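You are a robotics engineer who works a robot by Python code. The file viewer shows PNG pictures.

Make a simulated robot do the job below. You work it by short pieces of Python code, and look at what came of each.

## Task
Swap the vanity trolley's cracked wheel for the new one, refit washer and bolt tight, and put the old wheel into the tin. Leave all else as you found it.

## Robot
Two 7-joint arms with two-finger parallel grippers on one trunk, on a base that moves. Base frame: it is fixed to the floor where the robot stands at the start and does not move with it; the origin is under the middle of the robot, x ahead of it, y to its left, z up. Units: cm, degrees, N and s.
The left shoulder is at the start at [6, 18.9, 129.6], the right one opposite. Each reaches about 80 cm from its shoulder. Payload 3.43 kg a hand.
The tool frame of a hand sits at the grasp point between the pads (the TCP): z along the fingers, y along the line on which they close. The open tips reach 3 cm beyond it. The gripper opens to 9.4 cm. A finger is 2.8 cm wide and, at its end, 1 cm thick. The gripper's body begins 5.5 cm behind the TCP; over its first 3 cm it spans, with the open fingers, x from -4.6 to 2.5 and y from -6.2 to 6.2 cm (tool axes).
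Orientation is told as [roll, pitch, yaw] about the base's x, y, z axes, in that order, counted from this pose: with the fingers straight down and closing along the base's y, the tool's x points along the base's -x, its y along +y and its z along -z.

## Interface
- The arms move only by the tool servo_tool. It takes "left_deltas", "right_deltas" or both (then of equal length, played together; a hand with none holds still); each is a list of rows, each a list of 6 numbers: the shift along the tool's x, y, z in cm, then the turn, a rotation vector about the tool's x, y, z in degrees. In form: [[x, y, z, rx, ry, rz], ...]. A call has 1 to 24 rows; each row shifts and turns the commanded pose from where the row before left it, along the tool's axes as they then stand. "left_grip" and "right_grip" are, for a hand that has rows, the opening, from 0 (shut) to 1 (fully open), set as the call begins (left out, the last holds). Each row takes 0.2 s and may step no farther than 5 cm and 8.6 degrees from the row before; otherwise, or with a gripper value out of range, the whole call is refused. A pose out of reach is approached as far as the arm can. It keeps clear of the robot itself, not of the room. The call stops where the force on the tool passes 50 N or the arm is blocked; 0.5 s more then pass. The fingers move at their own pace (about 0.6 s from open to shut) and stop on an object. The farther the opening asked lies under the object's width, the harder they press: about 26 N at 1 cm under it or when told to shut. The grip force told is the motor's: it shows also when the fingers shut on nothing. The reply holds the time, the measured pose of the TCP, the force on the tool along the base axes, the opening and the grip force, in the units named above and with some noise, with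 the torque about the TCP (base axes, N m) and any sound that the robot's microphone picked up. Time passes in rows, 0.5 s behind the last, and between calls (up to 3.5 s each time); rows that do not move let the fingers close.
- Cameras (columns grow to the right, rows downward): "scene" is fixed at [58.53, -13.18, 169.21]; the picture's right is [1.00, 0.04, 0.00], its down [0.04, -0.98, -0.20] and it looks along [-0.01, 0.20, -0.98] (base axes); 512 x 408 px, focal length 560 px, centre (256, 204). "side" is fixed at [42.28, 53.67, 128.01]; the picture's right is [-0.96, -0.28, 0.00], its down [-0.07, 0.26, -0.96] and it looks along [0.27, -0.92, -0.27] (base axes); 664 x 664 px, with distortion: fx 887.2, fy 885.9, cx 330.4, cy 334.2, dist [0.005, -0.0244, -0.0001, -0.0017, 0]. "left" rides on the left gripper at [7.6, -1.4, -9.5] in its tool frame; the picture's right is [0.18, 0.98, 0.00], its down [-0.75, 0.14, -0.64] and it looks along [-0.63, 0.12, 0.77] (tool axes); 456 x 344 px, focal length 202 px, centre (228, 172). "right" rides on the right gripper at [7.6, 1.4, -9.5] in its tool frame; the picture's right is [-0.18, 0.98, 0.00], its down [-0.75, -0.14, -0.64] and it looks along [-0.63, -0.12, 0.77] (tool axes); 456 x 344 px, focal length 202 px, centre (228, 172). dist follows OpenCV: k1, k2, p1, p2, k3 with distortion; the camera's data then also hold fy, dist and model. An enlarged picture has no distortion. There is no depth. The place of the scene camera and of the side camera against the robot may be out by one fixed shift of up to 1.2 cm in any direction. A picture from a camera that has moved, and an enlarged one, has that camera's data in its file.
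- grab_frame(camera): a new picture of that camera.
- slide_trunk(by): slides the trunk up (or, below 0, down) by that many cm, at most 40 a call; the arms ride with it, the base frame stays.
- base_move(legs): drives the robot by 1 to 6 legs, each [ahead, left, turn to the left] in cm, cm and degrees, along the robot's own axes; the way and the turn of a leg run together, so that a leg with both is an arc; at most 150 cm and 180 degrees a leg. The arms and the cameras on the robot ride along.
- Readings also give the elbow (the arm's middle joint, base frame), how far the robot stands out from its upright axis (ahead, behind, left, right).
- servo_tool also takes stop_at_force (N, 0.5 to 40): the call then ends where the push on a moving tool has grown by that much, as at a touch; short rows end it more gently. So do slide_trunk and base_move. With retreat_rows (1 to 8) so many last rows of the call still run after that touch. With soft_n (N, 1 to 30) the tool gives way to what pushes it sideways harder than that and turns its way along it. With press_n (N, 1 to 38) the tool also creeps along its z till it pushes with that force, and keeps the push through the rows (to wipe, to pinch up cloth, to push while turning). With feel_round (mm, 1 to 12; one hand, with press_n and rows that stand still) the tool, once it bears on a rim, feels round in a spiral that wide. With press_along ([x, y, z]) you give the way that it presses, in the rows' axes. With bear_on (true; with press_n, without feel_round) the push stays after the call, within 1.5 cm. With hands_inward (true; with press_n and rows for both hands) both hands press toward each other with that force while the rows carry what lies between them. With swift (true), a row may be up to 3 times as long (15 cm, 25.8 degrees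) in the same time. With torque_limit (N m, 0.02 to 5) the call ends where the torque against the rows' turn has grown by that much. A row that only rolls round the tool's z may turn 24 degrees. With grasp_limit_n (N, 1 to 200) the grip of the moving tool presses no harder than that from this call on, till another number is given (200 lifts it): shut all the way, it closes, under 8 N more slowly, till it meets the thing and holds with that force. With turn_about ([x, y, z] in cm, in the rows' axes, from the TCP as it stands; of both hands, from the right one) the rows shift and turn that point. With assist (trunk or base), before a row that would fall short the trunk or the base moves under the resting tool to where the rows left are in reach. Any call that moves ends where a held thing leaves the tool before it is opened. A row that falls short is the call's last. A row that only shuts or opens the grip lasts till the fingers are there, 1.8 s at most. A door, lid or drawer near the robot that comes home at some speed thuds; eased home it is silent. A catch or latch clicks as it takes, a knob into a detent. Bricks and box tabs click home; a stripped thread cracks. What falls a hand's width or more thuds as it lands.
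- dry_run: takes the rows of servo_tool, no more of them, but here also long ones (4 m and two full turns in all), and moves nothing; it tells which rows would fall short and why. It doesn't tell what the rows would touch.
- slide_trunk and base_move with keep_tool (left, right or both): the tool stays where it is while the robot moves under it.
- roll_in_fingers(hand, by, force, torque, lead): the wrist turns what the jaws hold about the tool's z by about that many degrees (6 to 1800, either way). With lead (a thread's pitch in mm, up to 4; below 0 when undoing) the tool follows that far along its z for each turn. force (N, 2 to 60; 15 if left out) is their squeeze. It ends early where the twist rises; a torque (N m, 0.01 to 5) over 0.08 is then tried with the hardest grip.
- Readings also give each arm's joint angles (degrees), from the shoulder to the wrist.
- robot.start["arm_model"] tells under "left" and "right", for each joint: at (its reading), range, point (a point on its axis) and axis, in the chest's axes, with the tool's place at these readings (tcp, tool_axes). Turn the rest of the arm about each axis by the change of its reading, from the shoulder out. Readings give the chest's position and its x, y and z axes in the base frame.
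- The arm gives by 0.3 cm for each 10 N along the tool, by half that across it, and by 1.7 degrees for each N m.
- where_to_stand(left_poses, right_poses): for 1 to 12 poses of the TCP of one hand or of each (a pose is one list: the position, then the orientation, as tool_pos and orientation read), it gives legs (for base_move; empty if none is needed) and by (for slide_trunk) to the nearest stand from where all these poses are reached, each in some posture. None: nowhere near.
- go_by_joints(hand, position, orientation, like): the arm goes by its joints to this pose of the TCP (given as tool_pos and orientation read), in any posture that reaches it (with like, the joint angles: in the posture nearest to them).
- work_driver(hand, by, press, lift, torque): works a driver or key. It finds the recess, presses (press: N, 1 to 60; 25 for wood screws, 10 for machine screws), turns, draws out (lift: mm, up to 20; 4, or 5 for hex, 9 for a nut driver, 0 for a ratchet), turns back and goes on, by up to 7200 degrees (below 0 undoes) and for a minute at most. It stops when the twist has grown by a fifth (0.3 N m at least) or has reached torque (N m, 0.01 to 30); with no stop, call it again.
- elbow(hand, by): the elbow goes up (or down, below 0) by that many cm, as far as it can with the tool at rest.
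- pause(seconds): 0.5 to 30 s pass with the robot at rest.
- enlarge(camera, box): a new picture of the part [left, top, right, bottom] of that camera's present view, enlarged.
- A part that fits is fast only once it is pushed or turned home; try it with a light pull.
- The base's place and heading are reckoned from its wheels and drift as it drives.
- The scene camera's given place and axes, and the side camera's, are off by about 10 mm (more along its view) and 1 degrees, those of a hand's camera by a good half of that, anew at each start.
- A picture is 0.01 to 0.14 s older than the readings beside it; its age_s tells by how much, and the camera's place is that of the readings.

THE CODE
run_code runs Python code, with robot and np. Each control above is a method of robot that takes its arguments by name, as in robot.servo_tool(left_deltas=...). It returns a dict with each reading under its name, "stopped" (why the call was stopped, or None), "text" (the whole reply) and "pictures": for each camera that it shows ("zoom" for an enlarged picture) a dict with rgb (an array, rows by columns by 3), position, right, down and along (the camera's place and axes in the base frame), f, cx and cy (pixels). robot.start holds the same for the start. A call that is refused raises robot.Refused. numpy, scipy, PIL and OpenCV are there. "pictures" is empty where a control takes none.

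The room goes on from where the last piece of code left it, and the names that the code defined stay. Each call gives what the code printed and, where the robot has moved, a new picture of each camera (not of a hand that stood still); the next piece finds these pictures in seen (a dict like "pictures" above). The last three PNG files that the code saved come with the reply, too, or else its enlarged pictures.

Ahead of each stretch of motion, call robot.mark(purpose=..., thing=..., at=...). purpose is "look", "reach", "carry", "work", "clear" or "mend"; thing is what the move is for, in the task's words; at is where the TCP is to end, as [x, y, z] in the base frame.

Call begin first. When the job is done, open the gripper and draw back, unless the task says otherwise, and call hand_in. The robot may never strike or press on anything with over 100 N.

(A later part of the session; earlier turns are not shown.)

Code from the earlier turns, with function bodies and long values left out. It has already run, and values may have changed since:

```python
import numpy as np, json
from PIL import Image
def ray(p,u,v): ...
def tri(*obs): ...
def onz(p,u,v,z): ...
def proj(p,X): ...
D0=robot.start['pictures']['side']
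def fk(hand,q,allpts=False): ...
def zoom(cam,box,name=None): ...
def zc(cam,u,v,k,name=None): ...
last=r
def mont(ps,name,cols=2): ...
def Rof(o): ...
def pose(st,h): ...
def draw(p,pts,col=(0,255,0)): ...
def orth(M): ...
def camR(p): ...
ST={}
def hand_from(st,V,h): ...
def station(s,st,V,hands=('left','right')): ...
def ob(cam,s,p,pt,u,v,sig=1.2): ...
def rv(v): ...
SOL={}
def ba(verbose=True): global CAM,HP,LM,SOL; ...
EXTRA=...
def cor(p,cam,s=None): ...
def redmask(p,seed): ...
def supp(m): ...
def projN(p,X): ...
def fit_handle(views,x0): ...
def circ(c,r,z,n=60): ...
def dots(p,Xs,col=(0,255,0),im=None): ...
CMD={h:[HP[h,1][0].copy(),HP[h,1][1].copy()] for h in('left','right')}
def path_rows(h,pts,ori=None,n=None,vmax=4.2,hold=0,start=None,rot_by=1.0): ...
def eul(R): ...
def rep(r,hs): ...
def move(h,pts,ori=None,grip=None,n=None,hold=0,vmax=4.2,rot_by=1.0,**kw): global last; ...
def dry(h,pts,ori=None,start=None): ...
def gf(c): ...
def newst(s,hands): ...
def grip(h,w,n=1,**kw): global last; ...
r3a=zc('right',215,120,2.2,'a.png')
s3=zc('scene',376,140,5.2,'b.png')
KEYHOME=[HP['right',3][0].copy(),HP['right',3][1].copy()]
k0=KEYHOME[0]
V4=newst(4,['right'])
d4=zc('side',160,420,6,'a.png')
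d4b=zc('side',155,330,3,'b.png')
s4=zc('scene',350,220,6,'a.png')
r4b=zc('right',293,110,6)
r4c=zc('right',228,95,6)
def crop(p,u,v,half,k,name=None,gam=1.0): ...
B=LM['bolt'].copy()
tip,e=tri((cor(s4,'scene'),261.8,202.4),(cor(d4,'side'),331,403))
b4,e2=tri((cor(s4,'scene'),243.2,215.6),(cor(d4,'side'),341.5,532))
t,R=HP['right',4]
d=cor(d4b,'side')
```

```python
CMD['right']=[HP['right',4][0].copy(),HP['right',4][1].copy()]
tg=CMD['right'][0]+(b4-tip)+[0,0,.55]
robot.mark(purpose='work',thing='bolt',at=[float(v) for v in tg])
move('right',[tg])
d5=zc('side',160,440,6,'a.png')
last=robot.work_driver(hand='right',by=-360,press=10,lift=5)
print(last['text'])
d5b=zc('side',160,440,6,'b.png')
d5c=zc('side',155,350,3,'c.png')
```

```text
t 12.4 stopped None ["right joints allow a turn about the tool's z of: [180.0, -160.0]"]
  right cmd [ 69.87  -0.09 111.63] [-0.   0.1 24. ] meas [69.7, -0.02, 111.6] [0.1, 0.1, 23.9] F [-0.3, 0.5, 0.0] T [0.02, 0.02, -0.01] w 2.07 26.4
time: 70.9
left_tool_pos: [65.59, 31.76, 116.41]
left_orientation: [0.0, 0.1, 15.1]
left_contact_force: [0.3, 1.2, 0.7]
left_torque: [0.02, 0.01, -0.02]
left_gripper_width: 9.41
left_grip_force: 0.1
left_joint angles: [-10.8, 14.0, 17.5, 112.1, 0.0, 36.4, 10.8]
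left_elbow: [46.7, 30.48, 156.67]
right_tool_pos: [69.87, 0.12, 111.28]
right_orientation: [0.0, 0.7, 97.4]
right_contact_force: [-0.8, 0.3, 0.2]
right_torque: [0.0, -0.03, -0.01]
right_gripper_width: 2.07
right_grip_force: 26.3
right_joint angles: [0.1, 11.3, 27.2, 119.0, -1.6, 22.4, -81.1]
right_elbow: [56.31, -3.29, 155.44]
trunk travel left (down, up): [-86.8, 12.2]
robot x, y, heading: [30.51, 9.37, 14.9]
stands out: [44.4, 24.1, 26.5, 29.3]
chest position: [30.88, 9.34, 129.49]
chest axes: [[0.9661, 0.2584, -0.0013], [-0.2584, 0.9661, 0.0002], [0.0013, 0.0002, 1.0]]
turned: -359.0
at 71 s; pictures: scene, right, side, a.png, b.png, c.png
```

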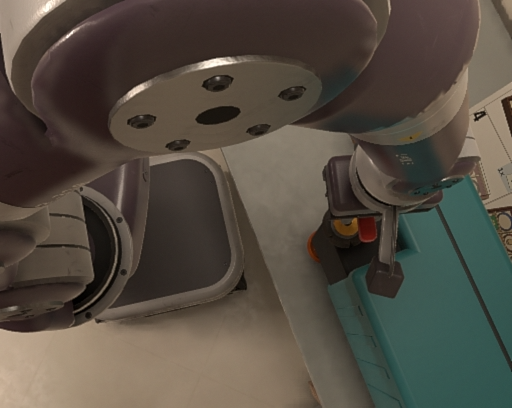

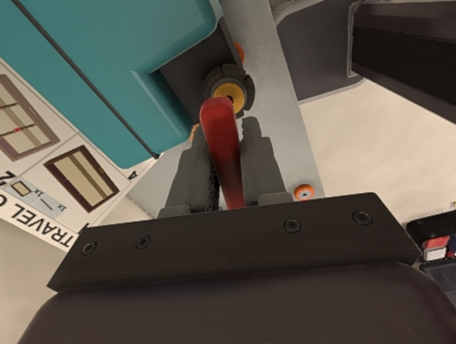

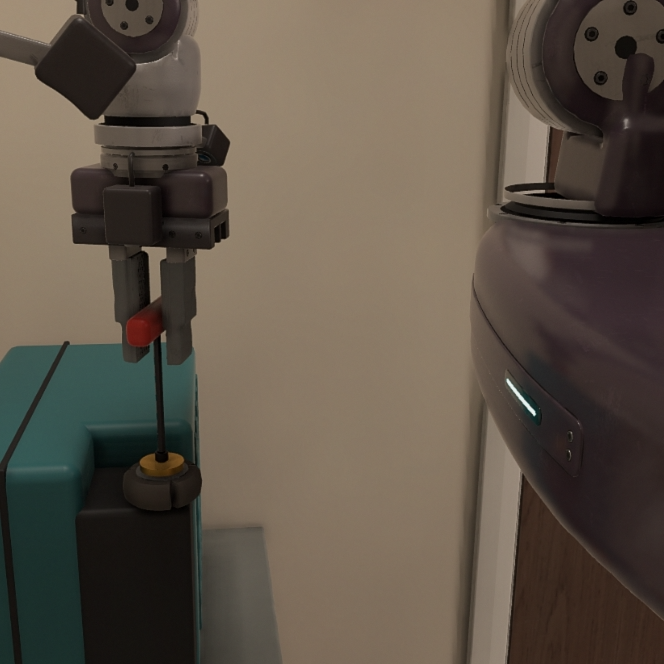

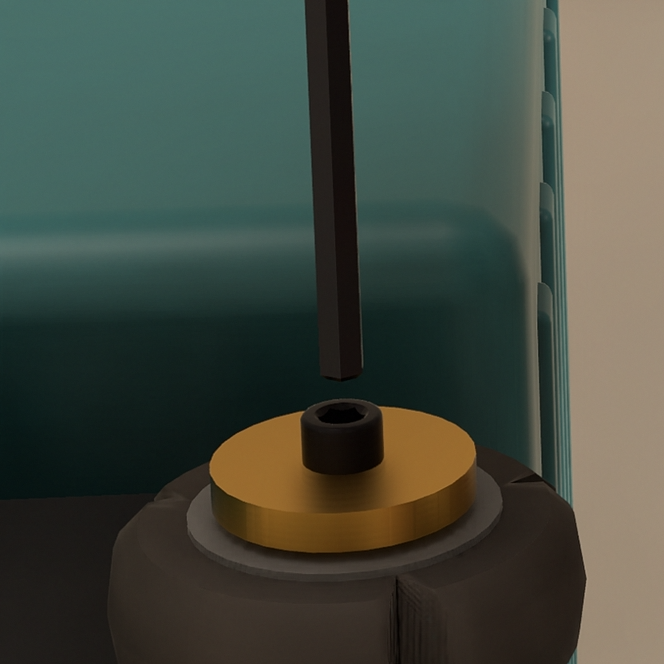

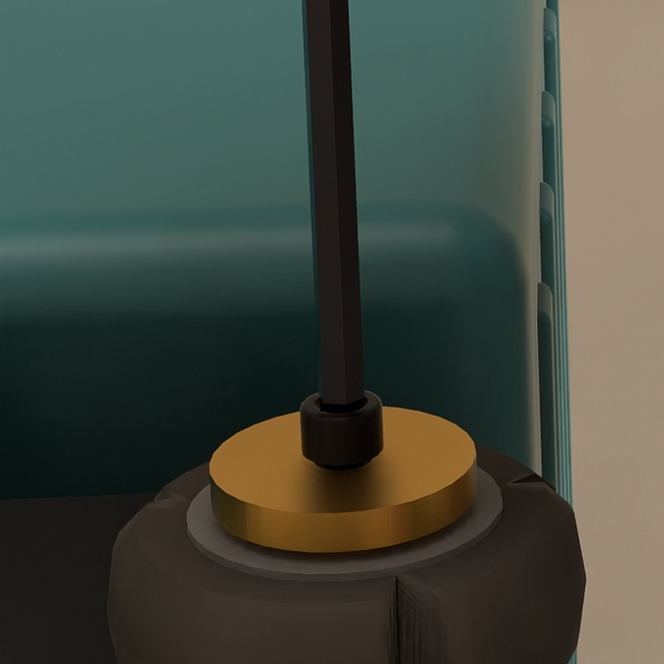

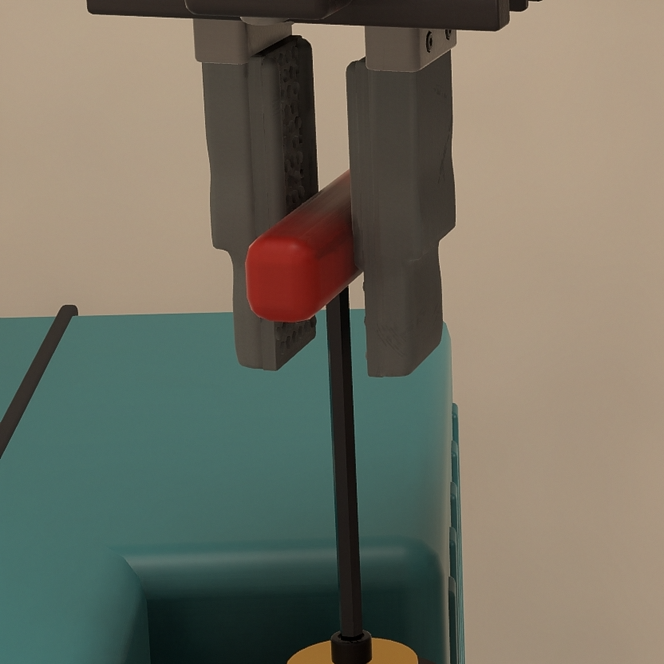

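```python
V5=newst(5,['right'])
r5a=zc('right',215,120,2.2);r5w=zc('right',304,192,6);r5c=zc('right',228,95,6)
mont([r3a,r5a,r5w,r5c],'a.png')
CMD['right']=[ST['right',5][0].copy(),ST['right',5][1].copy()]
H1=LM['h1'].copy();TIP=np.array([-0.104,-0.017,10.326])
Rk=Rof([0,0,23.8]);tg=H1+[0,0,.8]-Rk@TIP;c=CMD['right'][0]
robot.mark(purpose='carry',thing='hex key',at=[float(tg[0]),float(tg[1]),86.7])
move('right',[[c[0],c[1],117],[tg[0],tg[1],119],[tg[0],tg[1],106],tg],Rk,rot_by=.9)
V6=newst(6,['right'])
s6=zc('scene',376,140,5.2);l6=zc('left',145,90,6);r6a=zc('right',215,120,2.2)
mont([s6,l6,r6a],'b.png')
mont([crop(s6,220,165,40,6,gam=.7),crop(l6,280,130,40,6,gam=.7)],'c.png')
```

```text
right cam-derived [ 69.86   0.01 111.07] [-0.12  0.52 97.54] meas [69.87, 0.12, 111.28]
t 74.7 stopped None ["right joints allow a turn about the tool's z of: [160.0, -180.0]"]
  right cmd [76.69 18.9  90.39] [ 0.   0.  23.8] meas [76.69, 18.87, 90.7] [0.0, -0.3, 24.0] F [-0.1, 0.3, -0.1] T [-0.02, -0.01, 0.02] w 2.07 26.3
right cam-derived [76.75 18.77 90.53] [ 0.01 -0.31 24.04] meas [76.69, 18.87, 90.7]
at 75 s; pictures: scene, right, side, a.png, b.png, c.png
```

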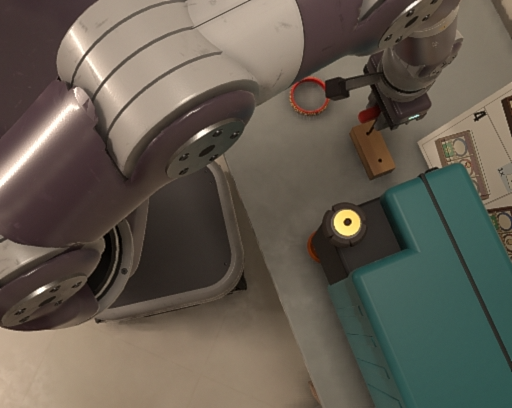

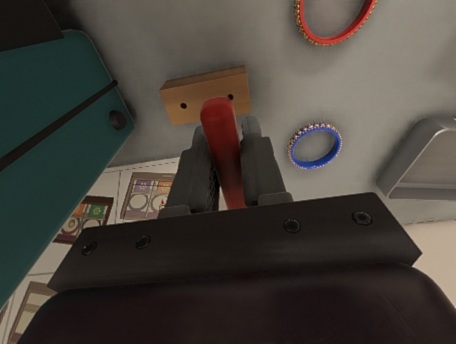

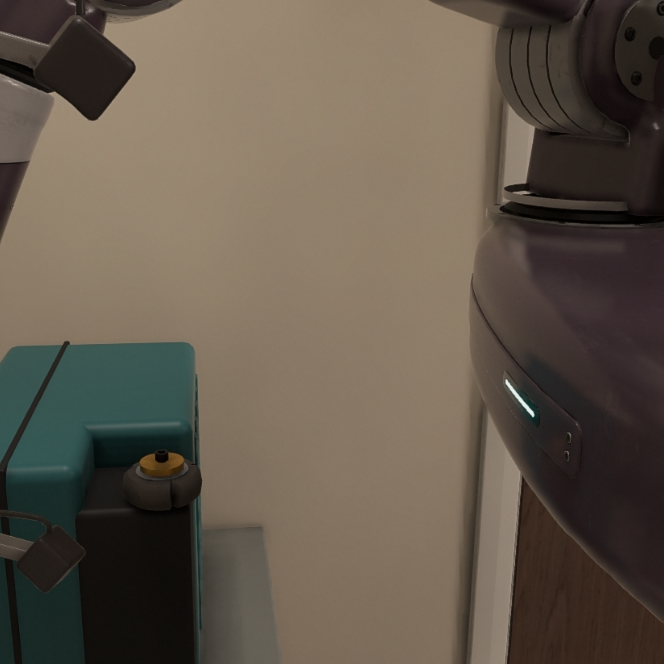

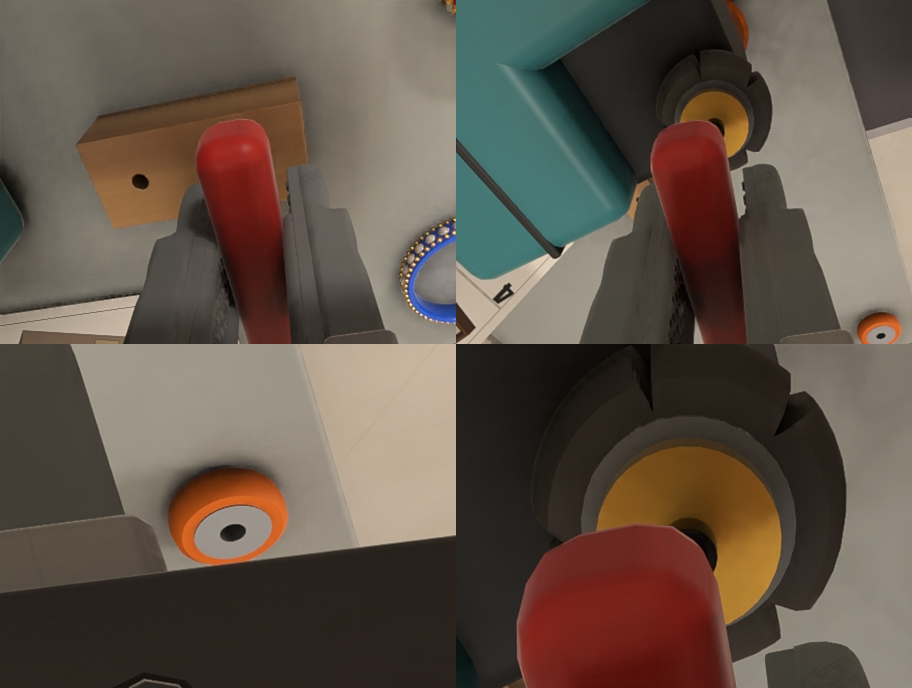

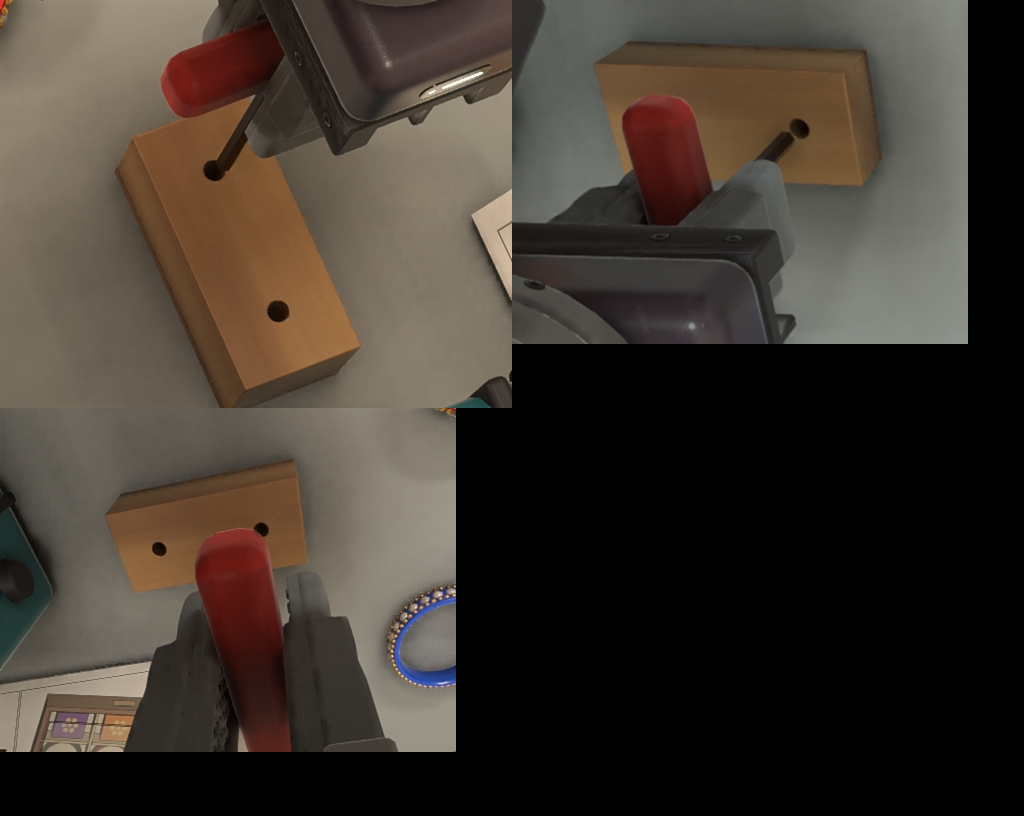

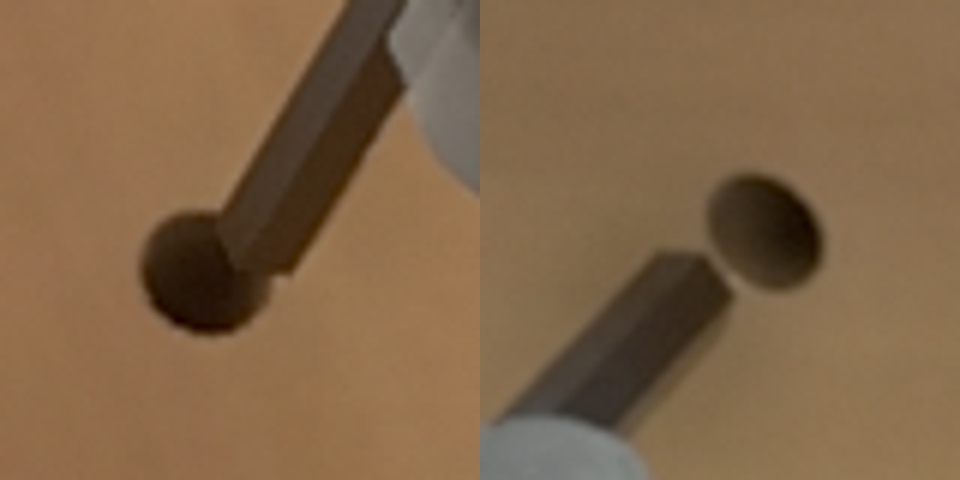

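```python
for k,(u,v) in dict(h2=(159,141),h1=(261,121.5),cA=(106,107),cB=(134,183),cC=(299,68),cD=(308,157),bA=(121,87),bC=(294,52)).items(): ob('right',6,r6a,k,u,v,.8)
ob('right',5,r5w,'wheel',233,188.5);ob('right',5,r5c,'washer',233,193,2.5)
ba(False)
tip,e=tri((cor(s6,'scene'),225,163.2),(cor(l6,'left',1),275,138.3));h,e2=tri((cor(s6,'scene'),214.2,170.3),(cor(l6,'left',1),287.5,128.7))
t,R=HP['right',6]
print(tip-h,e,e2,'by hand cam',t+R@TIP-LM['h1'],t,eul(R),LM['wheel'],LM['bolt'])
```

```text
rms 0.58
  big ('right', 6, 'cD') [ 0.1 -3.1]
[ 0.11 -0.13  1.06] [0.02 0.02] [0.03 0.03] by hand cam [ 0.162 -0.087  0.981] [76.744 18.797 90.594] [-0.015 -0.29  24.075] [49.394 37.397 78.154] [ 69.943  -0.046 100.768]
at 75 s; pictures: none, as the robot has not moved
```

```python
CMD['right']=[HP['right',6][0].copy(),HP['right',6][1].copy()]
tg=LM['h1']-Rk@TIP+[.025,.02,0]
move('right',[[tg[0],tg[1],90.4],[tg[0],tg[1],90.0],[tg[0],tg[1],89.5],[tg[0],tg[1],86.65]],Rk,n=7,stop_at_force=4)
s7=zc('scene',376,140,5.2);r7a=zc('right',215,120,2.2)
mont([s7,s3,r7a,r3a],'a.png')
```

```text
t 76.7 stopped None ["right joints allow a turn about the tool's z of: [160.0, -180.0]"]
  right cmd [76.66 18.92 86.65] [ 0.   0.  23.8] meas [76.7, 18.91, 86.69] [-0.1, -0.2, 23.6] F [0.5, 0.4, 0.4] T [0.07, 0.04, -0.01] w 2.07 25.9
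at 77 s; pictures: scene, right, side, a.png
```

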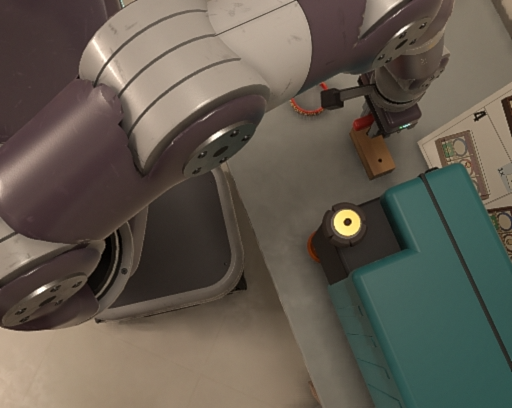

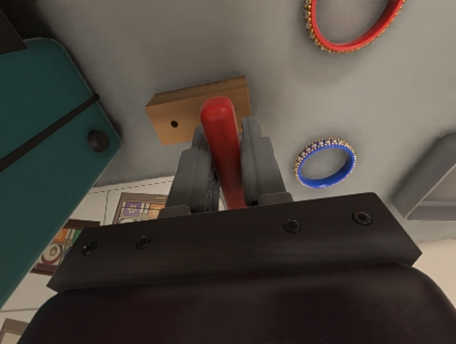

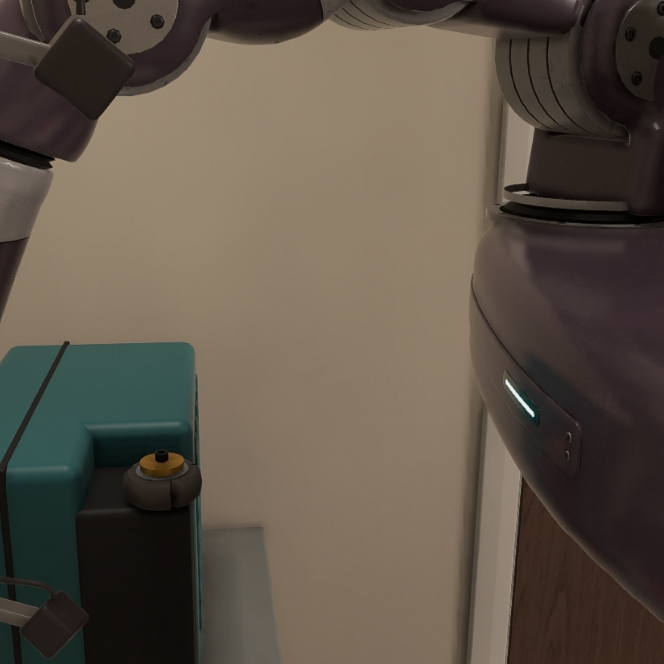

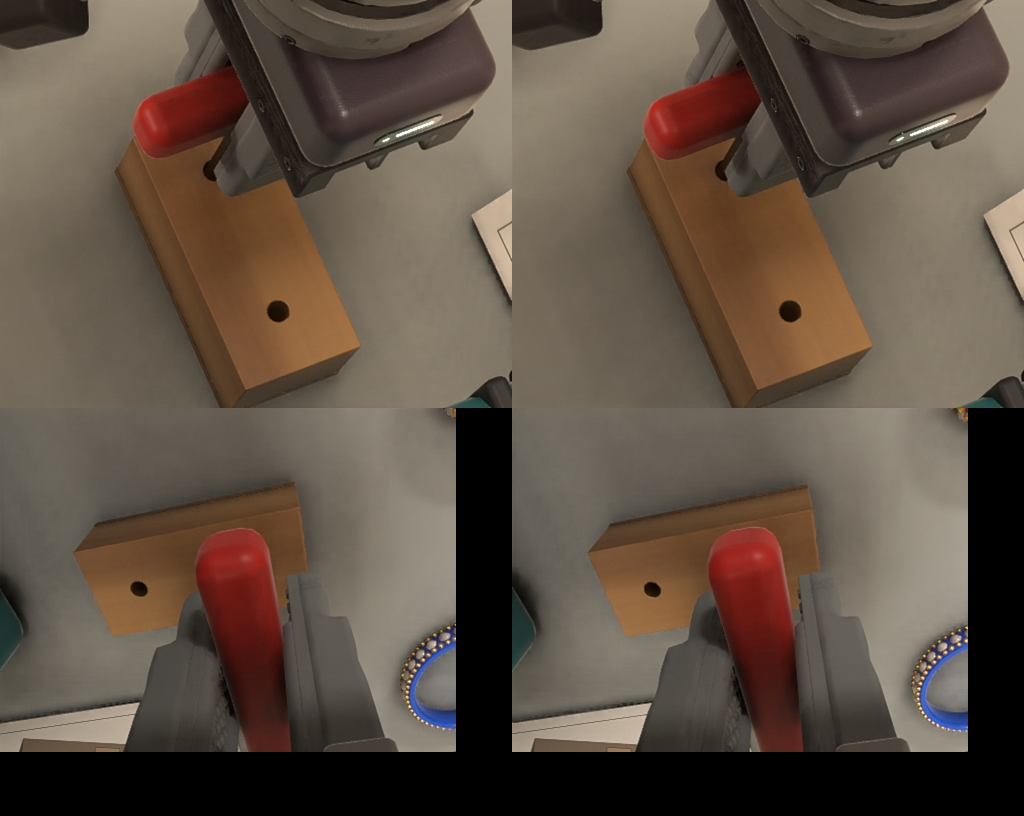

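```python
B=LM['bolt'].copy();c=CMD['right'][0].copy()
robot.mark(purpose='clear',thing='hex key',at=[float(c[0]),float(c[1]),float(c[2])])
grip('right',3.2)
robot.mark(purpose='reach',thing='bolt',at=[float(B[0]),float(B[1]),103.3])
move('right',[[c[0],c[1],102],[c[0],c[1],110],[B[0],B[1],110.5],[B[0],B[1],104.7]],[0,0,23.8])
V8=newst(8,['right'])
d8=zc('side',160,420,5,'a.png');r8=zc('right',228,130,5,'b.png');s8=zc('scene',350,220,6,'c.png')
```

```text
t 77.3 stopped None ["right joints allow a turn about the tool's z of: [160.0, -180.0]"]
  right cmd [76.66 18.92 86.65] [ 0.   0.  23.8] meas [76.72, 19.05, 86.54] [0.2, 0.3, 23.5] F [-0.2, -0.9, -0.8] T [0.03, 0.01, 0.02] w 3.15 0.0
t 80.5 stopped None ["right joints allow a turn about the tool's z of: [180.0, -160.0]"]
  right cmd [ 69.94  -0.05 104.7 ] [ 0.   0.  23.8] meas [69.85, -0.07, 104.59] [0.1, 0.1, 23.6] F [-0.3, 0.6, 0.0] T [-0.04, 0.0, 0.02] w 3.15 0.1
right cam-derived [ 70.     0.04 104.52] [ 0.13  0.01 23.69] meas [69.85, -0.07, 104.59]
at 80 s; pictures: scene, right, side, a.png, b.png, c.png
```

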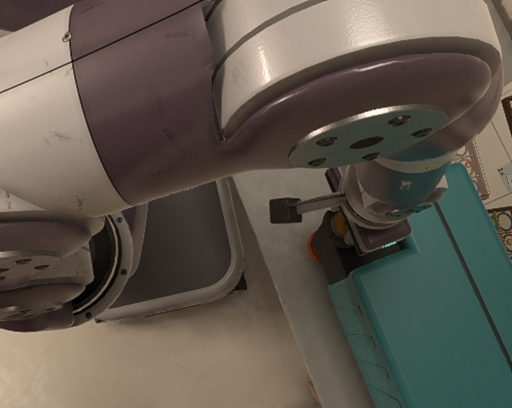

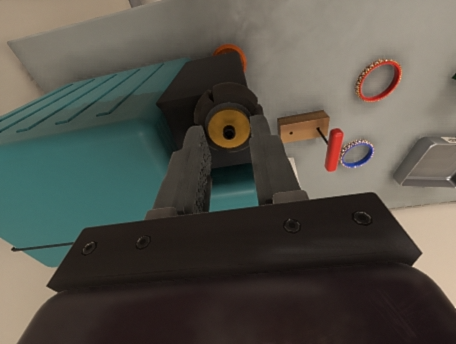

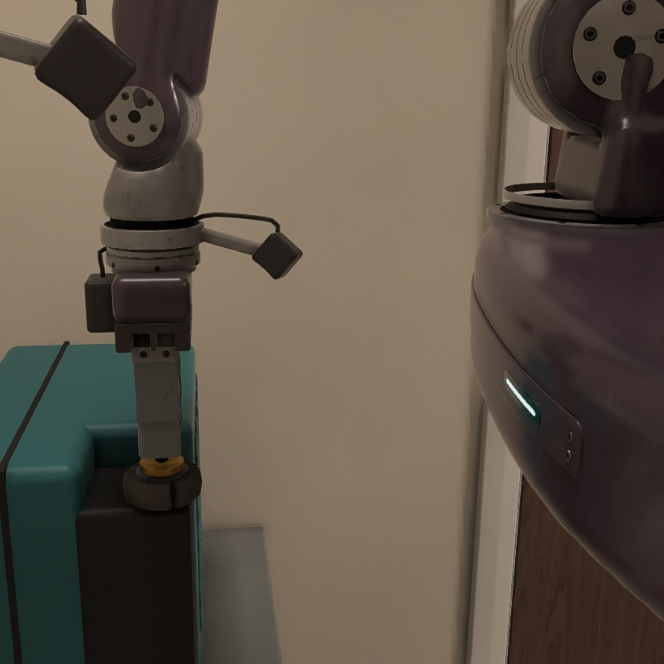

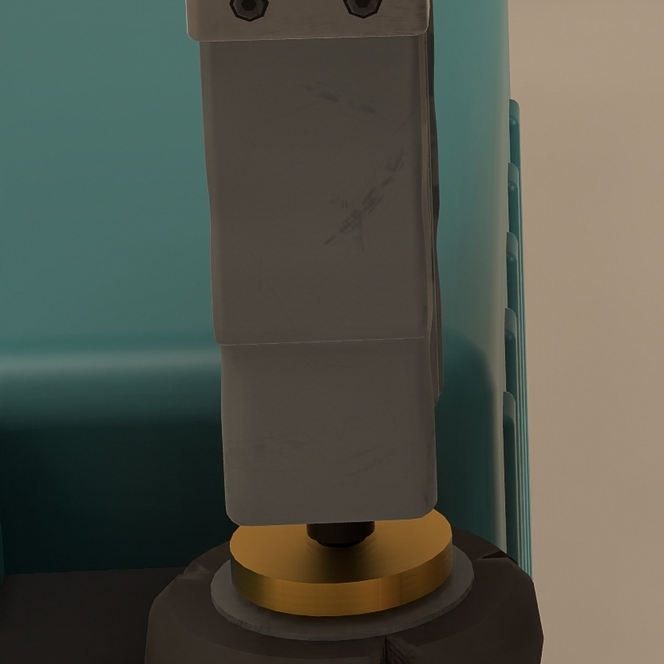

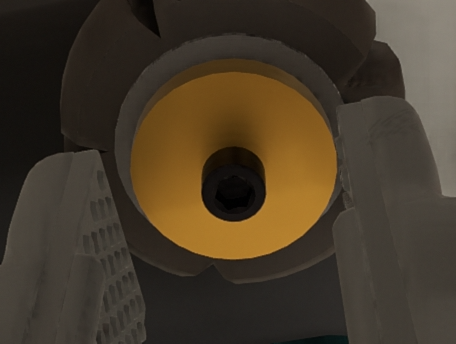

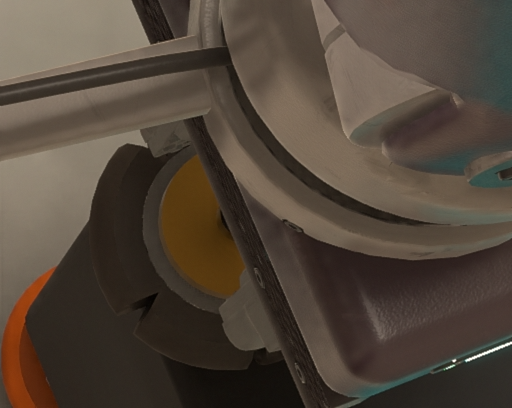

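```python
d8b=zc('side',160,405,5)
r8b=zc('right',305,130,6)
ob('right',8,r8,'bolt1',234,191,1.5);ob('side',8,d5b,'bolt1',341.5,403.7)
EXTRA+=[('bolt1','bolt',0,0,.005),('bolt1','bolt',1,0,.005),('bolt1','bolt',2,.1,.01),('washer','bolt',0,0,.02),('washer','bolt',1,0,.02)]
dv=d8b['cy']-d8['cy']
ob('side',8,d8,('scr','right',8,-1,1),249,3.5);ob('side',8,d8,('scr','right',8,1,1),363,0.5)
ob('right',8,r8,('pad','right',8,1,-1),98,149,2);ob('right',8,r8,('pad','right',8,1,1),336,105,2)
ba(False);t,R=HP['right',8];B=LM['bolt'].copy()
print(t,eul(R),B,'bolt top in tool',R.T@(LM['bolt1']-t),SOL['pad',0],dv)
d=cor(d8b,'side')
Image.fromarray(draw(d,[t+R@np.array([x,y,3.]) for x in(-1.37,1.37) for y in(1.64,2.6)]+[t+R@np.array([x,1.575+SOL['scr',0][1],SOL['scr',0][2]]) for x in(-.75,.75)])).save('a.png')
p=cor(r8,'right',8)
mont([dots(p,[circ(B,1.6,B[2]-.6,100),circ(B,.5,B[2]+.1)]),draw(cor(r8b,'right',8),[LM[k] for k in('h1','h2','cA','cB','cC','bA','bC')])],'b.png')
```

```text
rms 0.56
  big ('right', 6, 'cD') [ 0.2 -3. ]
[ 69.941  -0.047 104.546] [ 0.104  0.042 23.651] [ 69.938  -0.039 100.769] bolt top in tool [-0.003  0.002  3.678] [1.368 0.075 3.001] 75.1
at 80 s; pictures: a.png, b.png
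```

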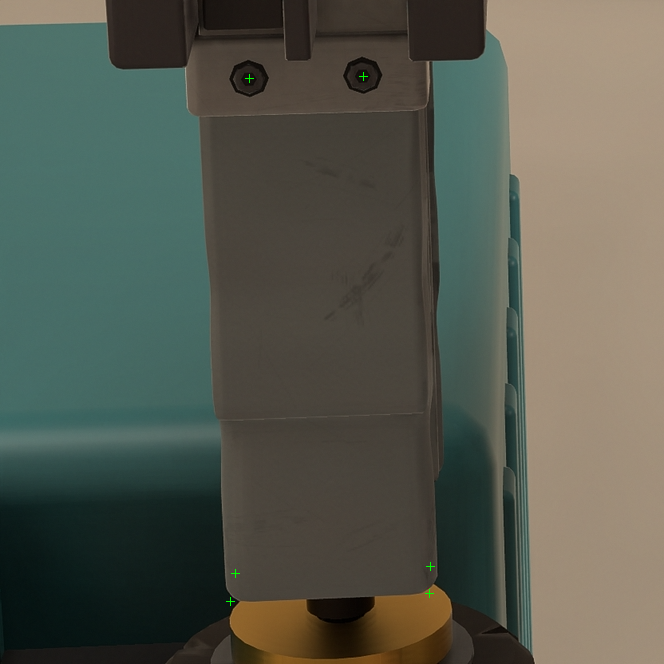

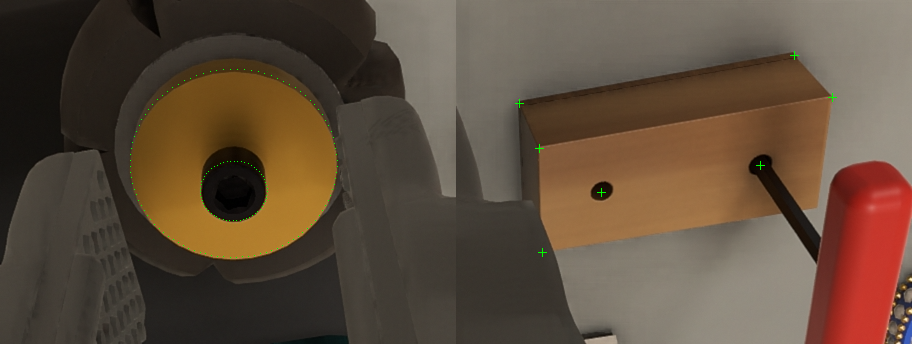

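```python
CMD['right']=[HP['right',8][0].copy(),HP['right',8][1].copy()]
move('right',[[B[0],B[1],103.35]],[0,0,23.65],grip=1.9,n=3)
r9=zc('right',228,140,5)
robot.mark(purpose='work',thing='bolt',at=[float(B[0]),float(B[1]),103.9])
last=robot.roll_in_fingers(hand='right',by=-1800,lead=-1.0)
rep(last,['right'])
r9b=zc('right',228,140,5);mont([r9,r9b],'a.png')
d9=zc('side',160,440,6,'b.png')
```

```text
t 81.5 stopped None ["right joints allow a turn about the tool's z of: [180.0, -160.0]"]
  right cmd [ 69.94  -0.04 103.35] [ 0.   0.  23.7] meas [69.97, 0.05, 103.3] [0.2, 0.1, 23.6] F [-1.2, 0.1, -0.5] T [-0.01, -0.01, 0.01] w 1.88 0.1
t 133.9 stopped it has come off its thread and is still held ['fingers rolled: -1400.0', 'strokes: 9', 'stopped: it has come off its thread and is still held']
  right cmd [ 69.94  -0.04 103.35] [ 0.   0.  23.7] meas [69.85, 0.02, 104.27] [0.0, -0.3, 165.7] F [-1.1, -0.5, 0.0] T [0.0, 0.04, 0.03] w 0.87 16.2
at 134 s; pictures: scene, right, side, a.png, b.png
```

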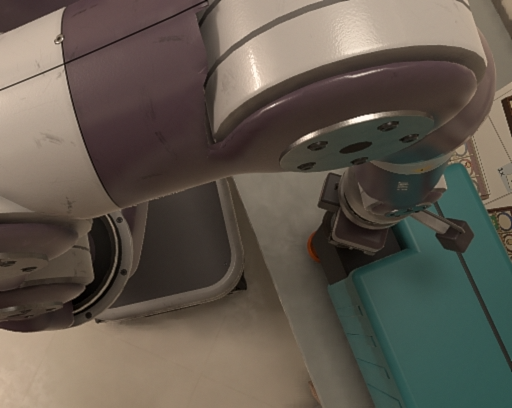

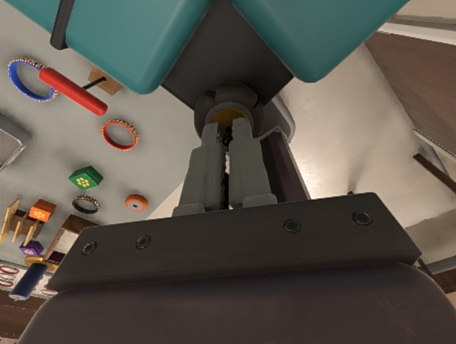

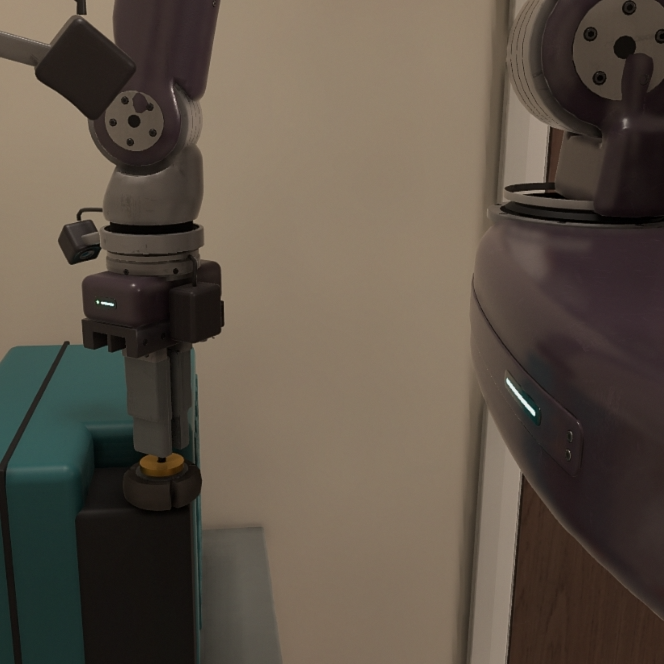

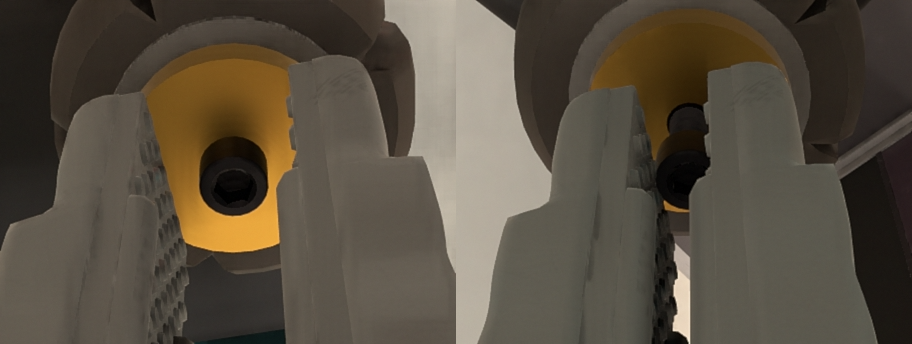

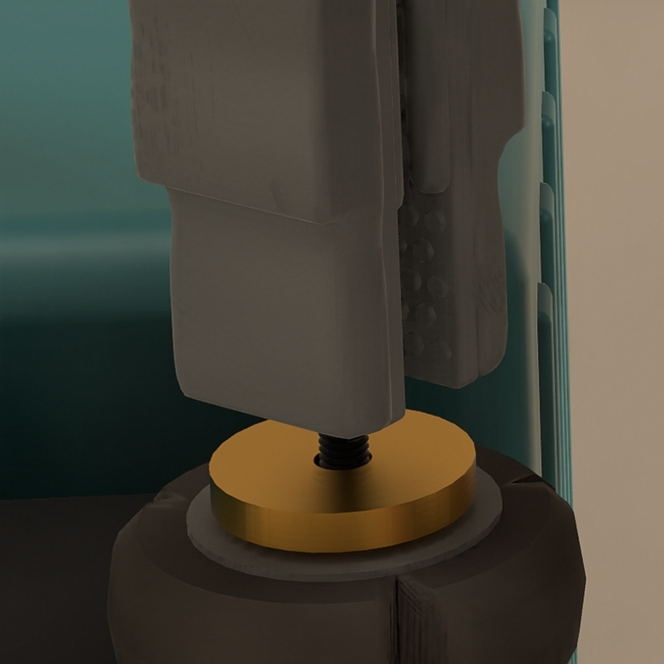

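```python
V9=newst(9,['right'])
r9w=zc('right',136,203,6);r9g=zc('right',87,180,6)
CMD['right']=[ST['right',9][0].copy(),ST['right',9][1].copy()]
CMD['left']=[np.array([65.59,31.72,116.42]),Rof([0,.1,15.05])]
def move2(lp,lo,lg,rp,ro,rg,n,**kw):
    global last
    lr,le=path_rows('left',lp,lo,n);rr,re=path_rows('right',rp,ro,n)
    print(robot.dry_run(left_deltas=lr,right_deltas=rr)['text'])
    a=dict(left_deltas=lr,right_deltas=rr)
    if lg is not None: a['left_grip']=lg/9.4
    if rg is not None: a['right_grip']=rg/9.4
    last=robot.servo_tool(**a,**kw);CMD['left']=le;CMD['right']=re;rep(last,['left','right'])
c=CMD['right'][0].copy()
robot.mark(purpose='reach',thing='washer',at=[float(B[0]),float(B[1]),102.7])
move2([[66.5,22,116],[B[0],B[1]+1,111],[B[0],B[1],104.3]],[0,0,20],4.6,[[c[0],c[1],108],[c[0],c[1],109],[c[0],c[1],110],[71,-22,108.5]],[0,0,85],None,16)
V10=newst(10,['left','right'])
l10=zc('left',228,150,4.5)
d10=zc('side',160,420,4.5,'b.png')
d10b=zc('side',*proj(cor(D0,'side'),[71,-22,106]),6,'c.png')
r10=zc('right',228,140,5)
mont([l10,r10,r9w,r9g],'a.png')
```

```text
right cam-derived [ 69.85  -0.01 104.18] [ -0.09  -0.31 165.84] meas [69.85, 0.02, 104.27]
every row is in reach
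t 138.2 stopped None ["left joints allow a turn about the tool's z of: [230.0, -110.0]", "right joints allow a turn about the tool's z of: [280.0, -60.0]"]
  left cmd [ 69.94  -0.04 104.3 ] [ 0.  0. 20.] meas [69.91, -0.23, 104.48] [-0.1, 0.0, 19.9] F [0.1, -0.6, -0.7] T [0.0, 0.01, -0.01] w 4.6 0.1
  right cmd [ 71.  -22.  108.5] [ 0.  0. 85.] meas [70.95, -22.08, 108.35] [0.0, 0.1, 85.2] F [0.3, 0.5, 0.6] T [0.02, 0.01, -0.02] w 0.87 15.8
left cam-derived [ 69.9   -0.16 104.35] [-0.07  0.05 19.97] meas [69.91, -0.23, 104.48]
right cam-derived [ 71.07 -22.11 108.39] [ 0.11  0.13 85.13] meas [70.95, -22.08, 108.35]
at 138 s; pictures: scene, right, left, side, b.png, c.png, a.png
```

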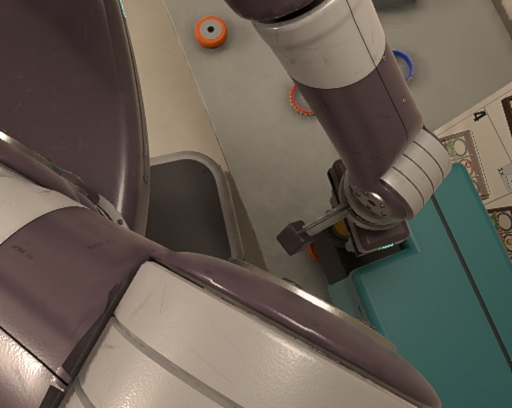

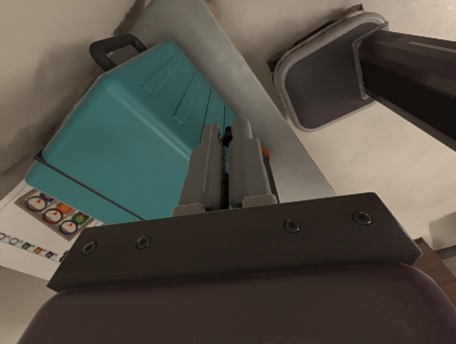

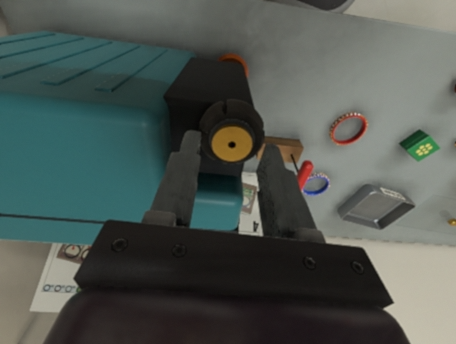

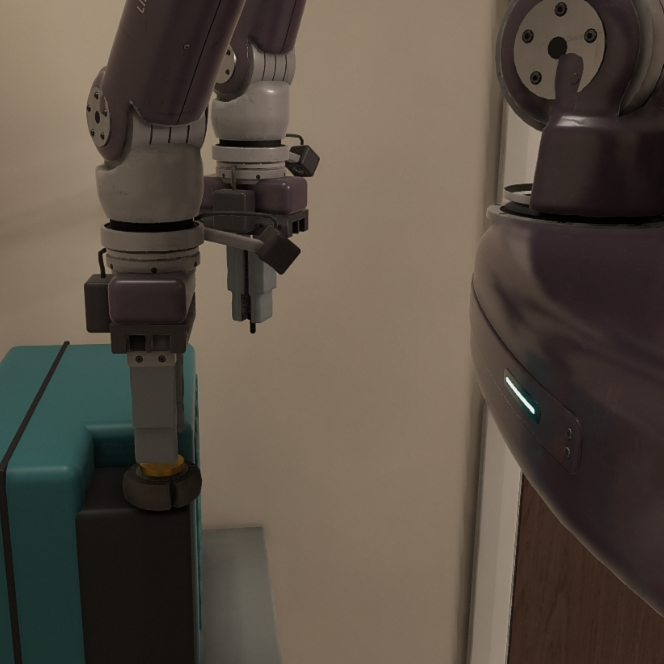

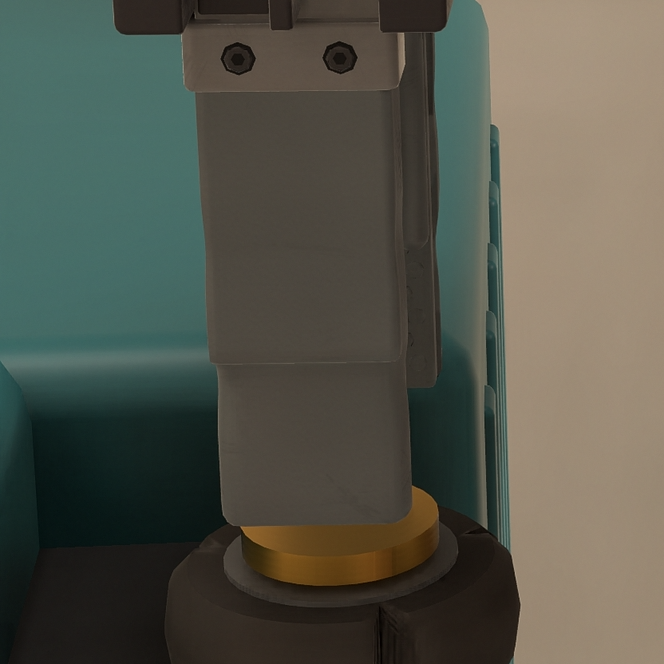

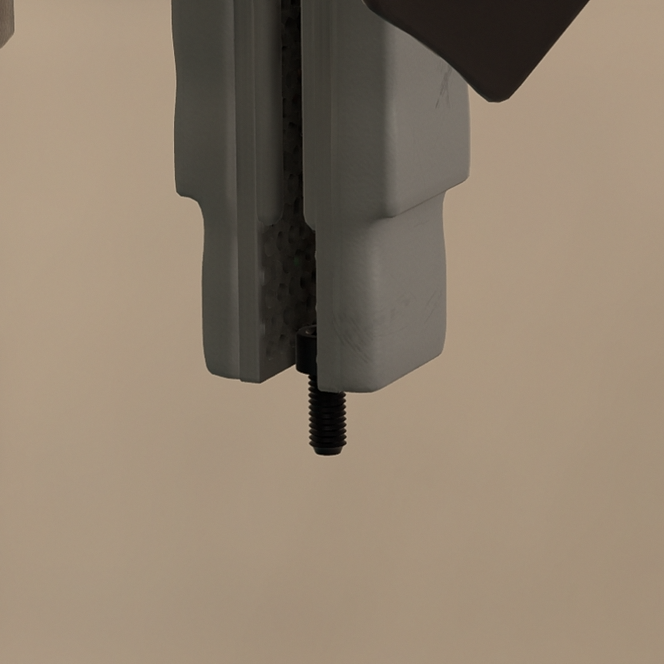

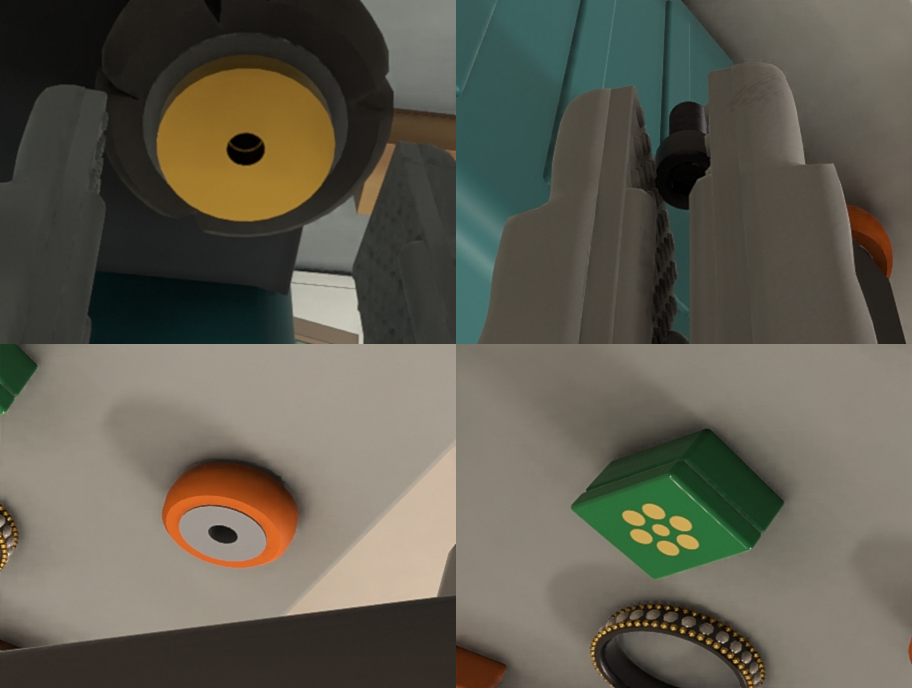

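```python
l10g=zc('left',418,147,6);l10t=zc('left',378,205,5)
ob('right',9,r9w,'wheel',223,190.5);ob('right',9,r9g,'flower',205,186)
ob('left',10,l10,'washer',245.5,149)
ob('side',10,d10,('scr','left',10,-1,1),238,58.5);ob('side',10,d10,('scr','left',10,1,1),340,58)
ob('left',10,l10,('pad','left',10,1,-1),106,92,2);ob('left',10,l10,('pad','left',10,1,1),397,142,2);ob('left',10,l10,('pad','left',10,-1,1),353,266,2.5)
ba(False);t,R=HP['left',10];B=LM['bolt'].copy();W=LM['washer'].copy()
print(t,eul(R),W,'washer top in tool',R.T@(W-t),LM['wheel'],LM['bA'],CAM['left'][0])
mont([draw(cor(l10g,'left',10),[LM['flower']]),draw(cor(l10t,'left',10),[LM[k] for k in('t1','t2','t3','t4')]),dots(cor(l10,'left',10),[circ(W,1.6,W[2],100),circ(W,.35,W[2],30),circ(W,1.9,W[2]-.6,100)])],'a.png')
```

```text
rms 0.55
  big ('right', 6, 'cD') [ 0.2 -3.1]
[ 69.957  -0.169 104.426] [-0.078  0.052 19.92 ] [ 69.923  -0.047 100.154] washer top in tool [-0.013  0.132  4.271] [49.385 37.43  78.102] [77.685 11.732 76.068] [ 8.499 -1.745 -9.677]
at 138 s; pictures: a.png
```

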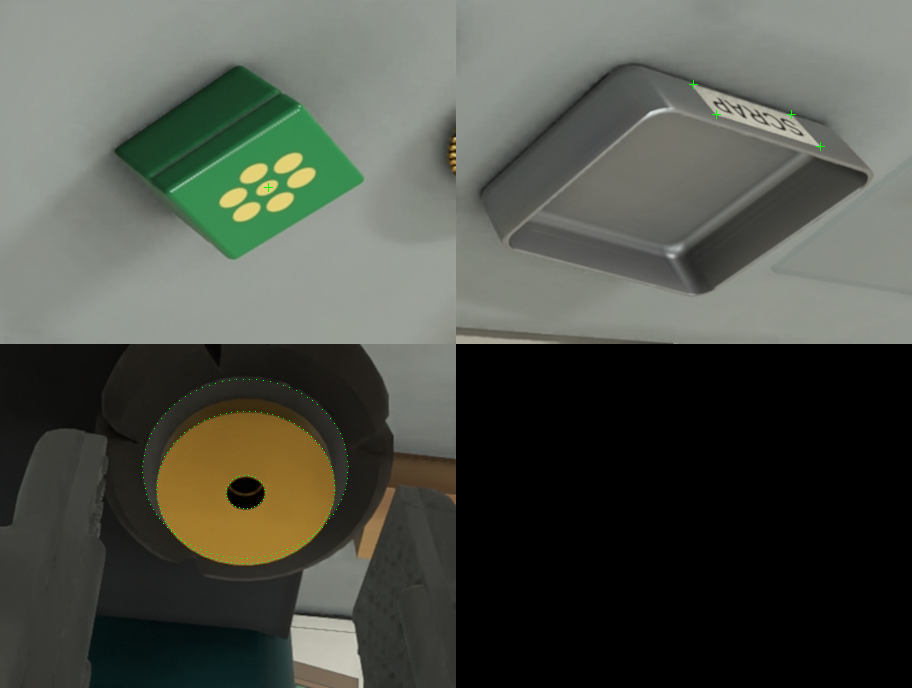

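```python
ob('left',10,l10g,'flower',267,187.5)
CMD['left']=[HP['left',10][0].copy(),HP['left',10][1].copy()]
move('left',[[W[0],W[1],103.6],[W[0],W[1],102.7]],[0,0,20],n=3)
l11a=zc('left',228,160,4.5);d11a=zc('side',160,440,4.5)
grip('left',0,grasp_limit_n=12)
V11=newst(11,['left'])
l11=zc('left',228,160,4.5);d11=zc('side',160,440,4.5,'b.png')
mont([l11a,l11],'a.png')
```

```text
t 139.2 stopped None ["left joints allow a turn about the tool's z of: [230.0, -110.0]"]
  left cmd [ 69.92  -0.05 102.7 ] [ 0.  0. 20.] meas [69.87, -0.04, 102.75] [0.0, 0.1, 19.9] F [0.5, -0.3, 0.1] T [-0.05, 0.0, -0.02] w 4.6 0.0
t 140.5 stopped None ["left joints allow a turn about the tool's z of: [230.0, -110.0]"]
  left cmd [ 69.92  -0.05 102.7 ] [ 0.  0. 20.] meas [69.88, -0.07, 102.74] [0.2, 0.0, 20.0] F [-0.5, -0.7, 0.5] T [-0.01, -0.01, -0.02] w 3.13 9.7
left cam-derived [ 69.89  -0.06 102.71] [ 0.24  0.   19.87] meas [69.88, -0.07, 102.74]
at 141 s; pictures: scene, left, side, b.png, a.png
```

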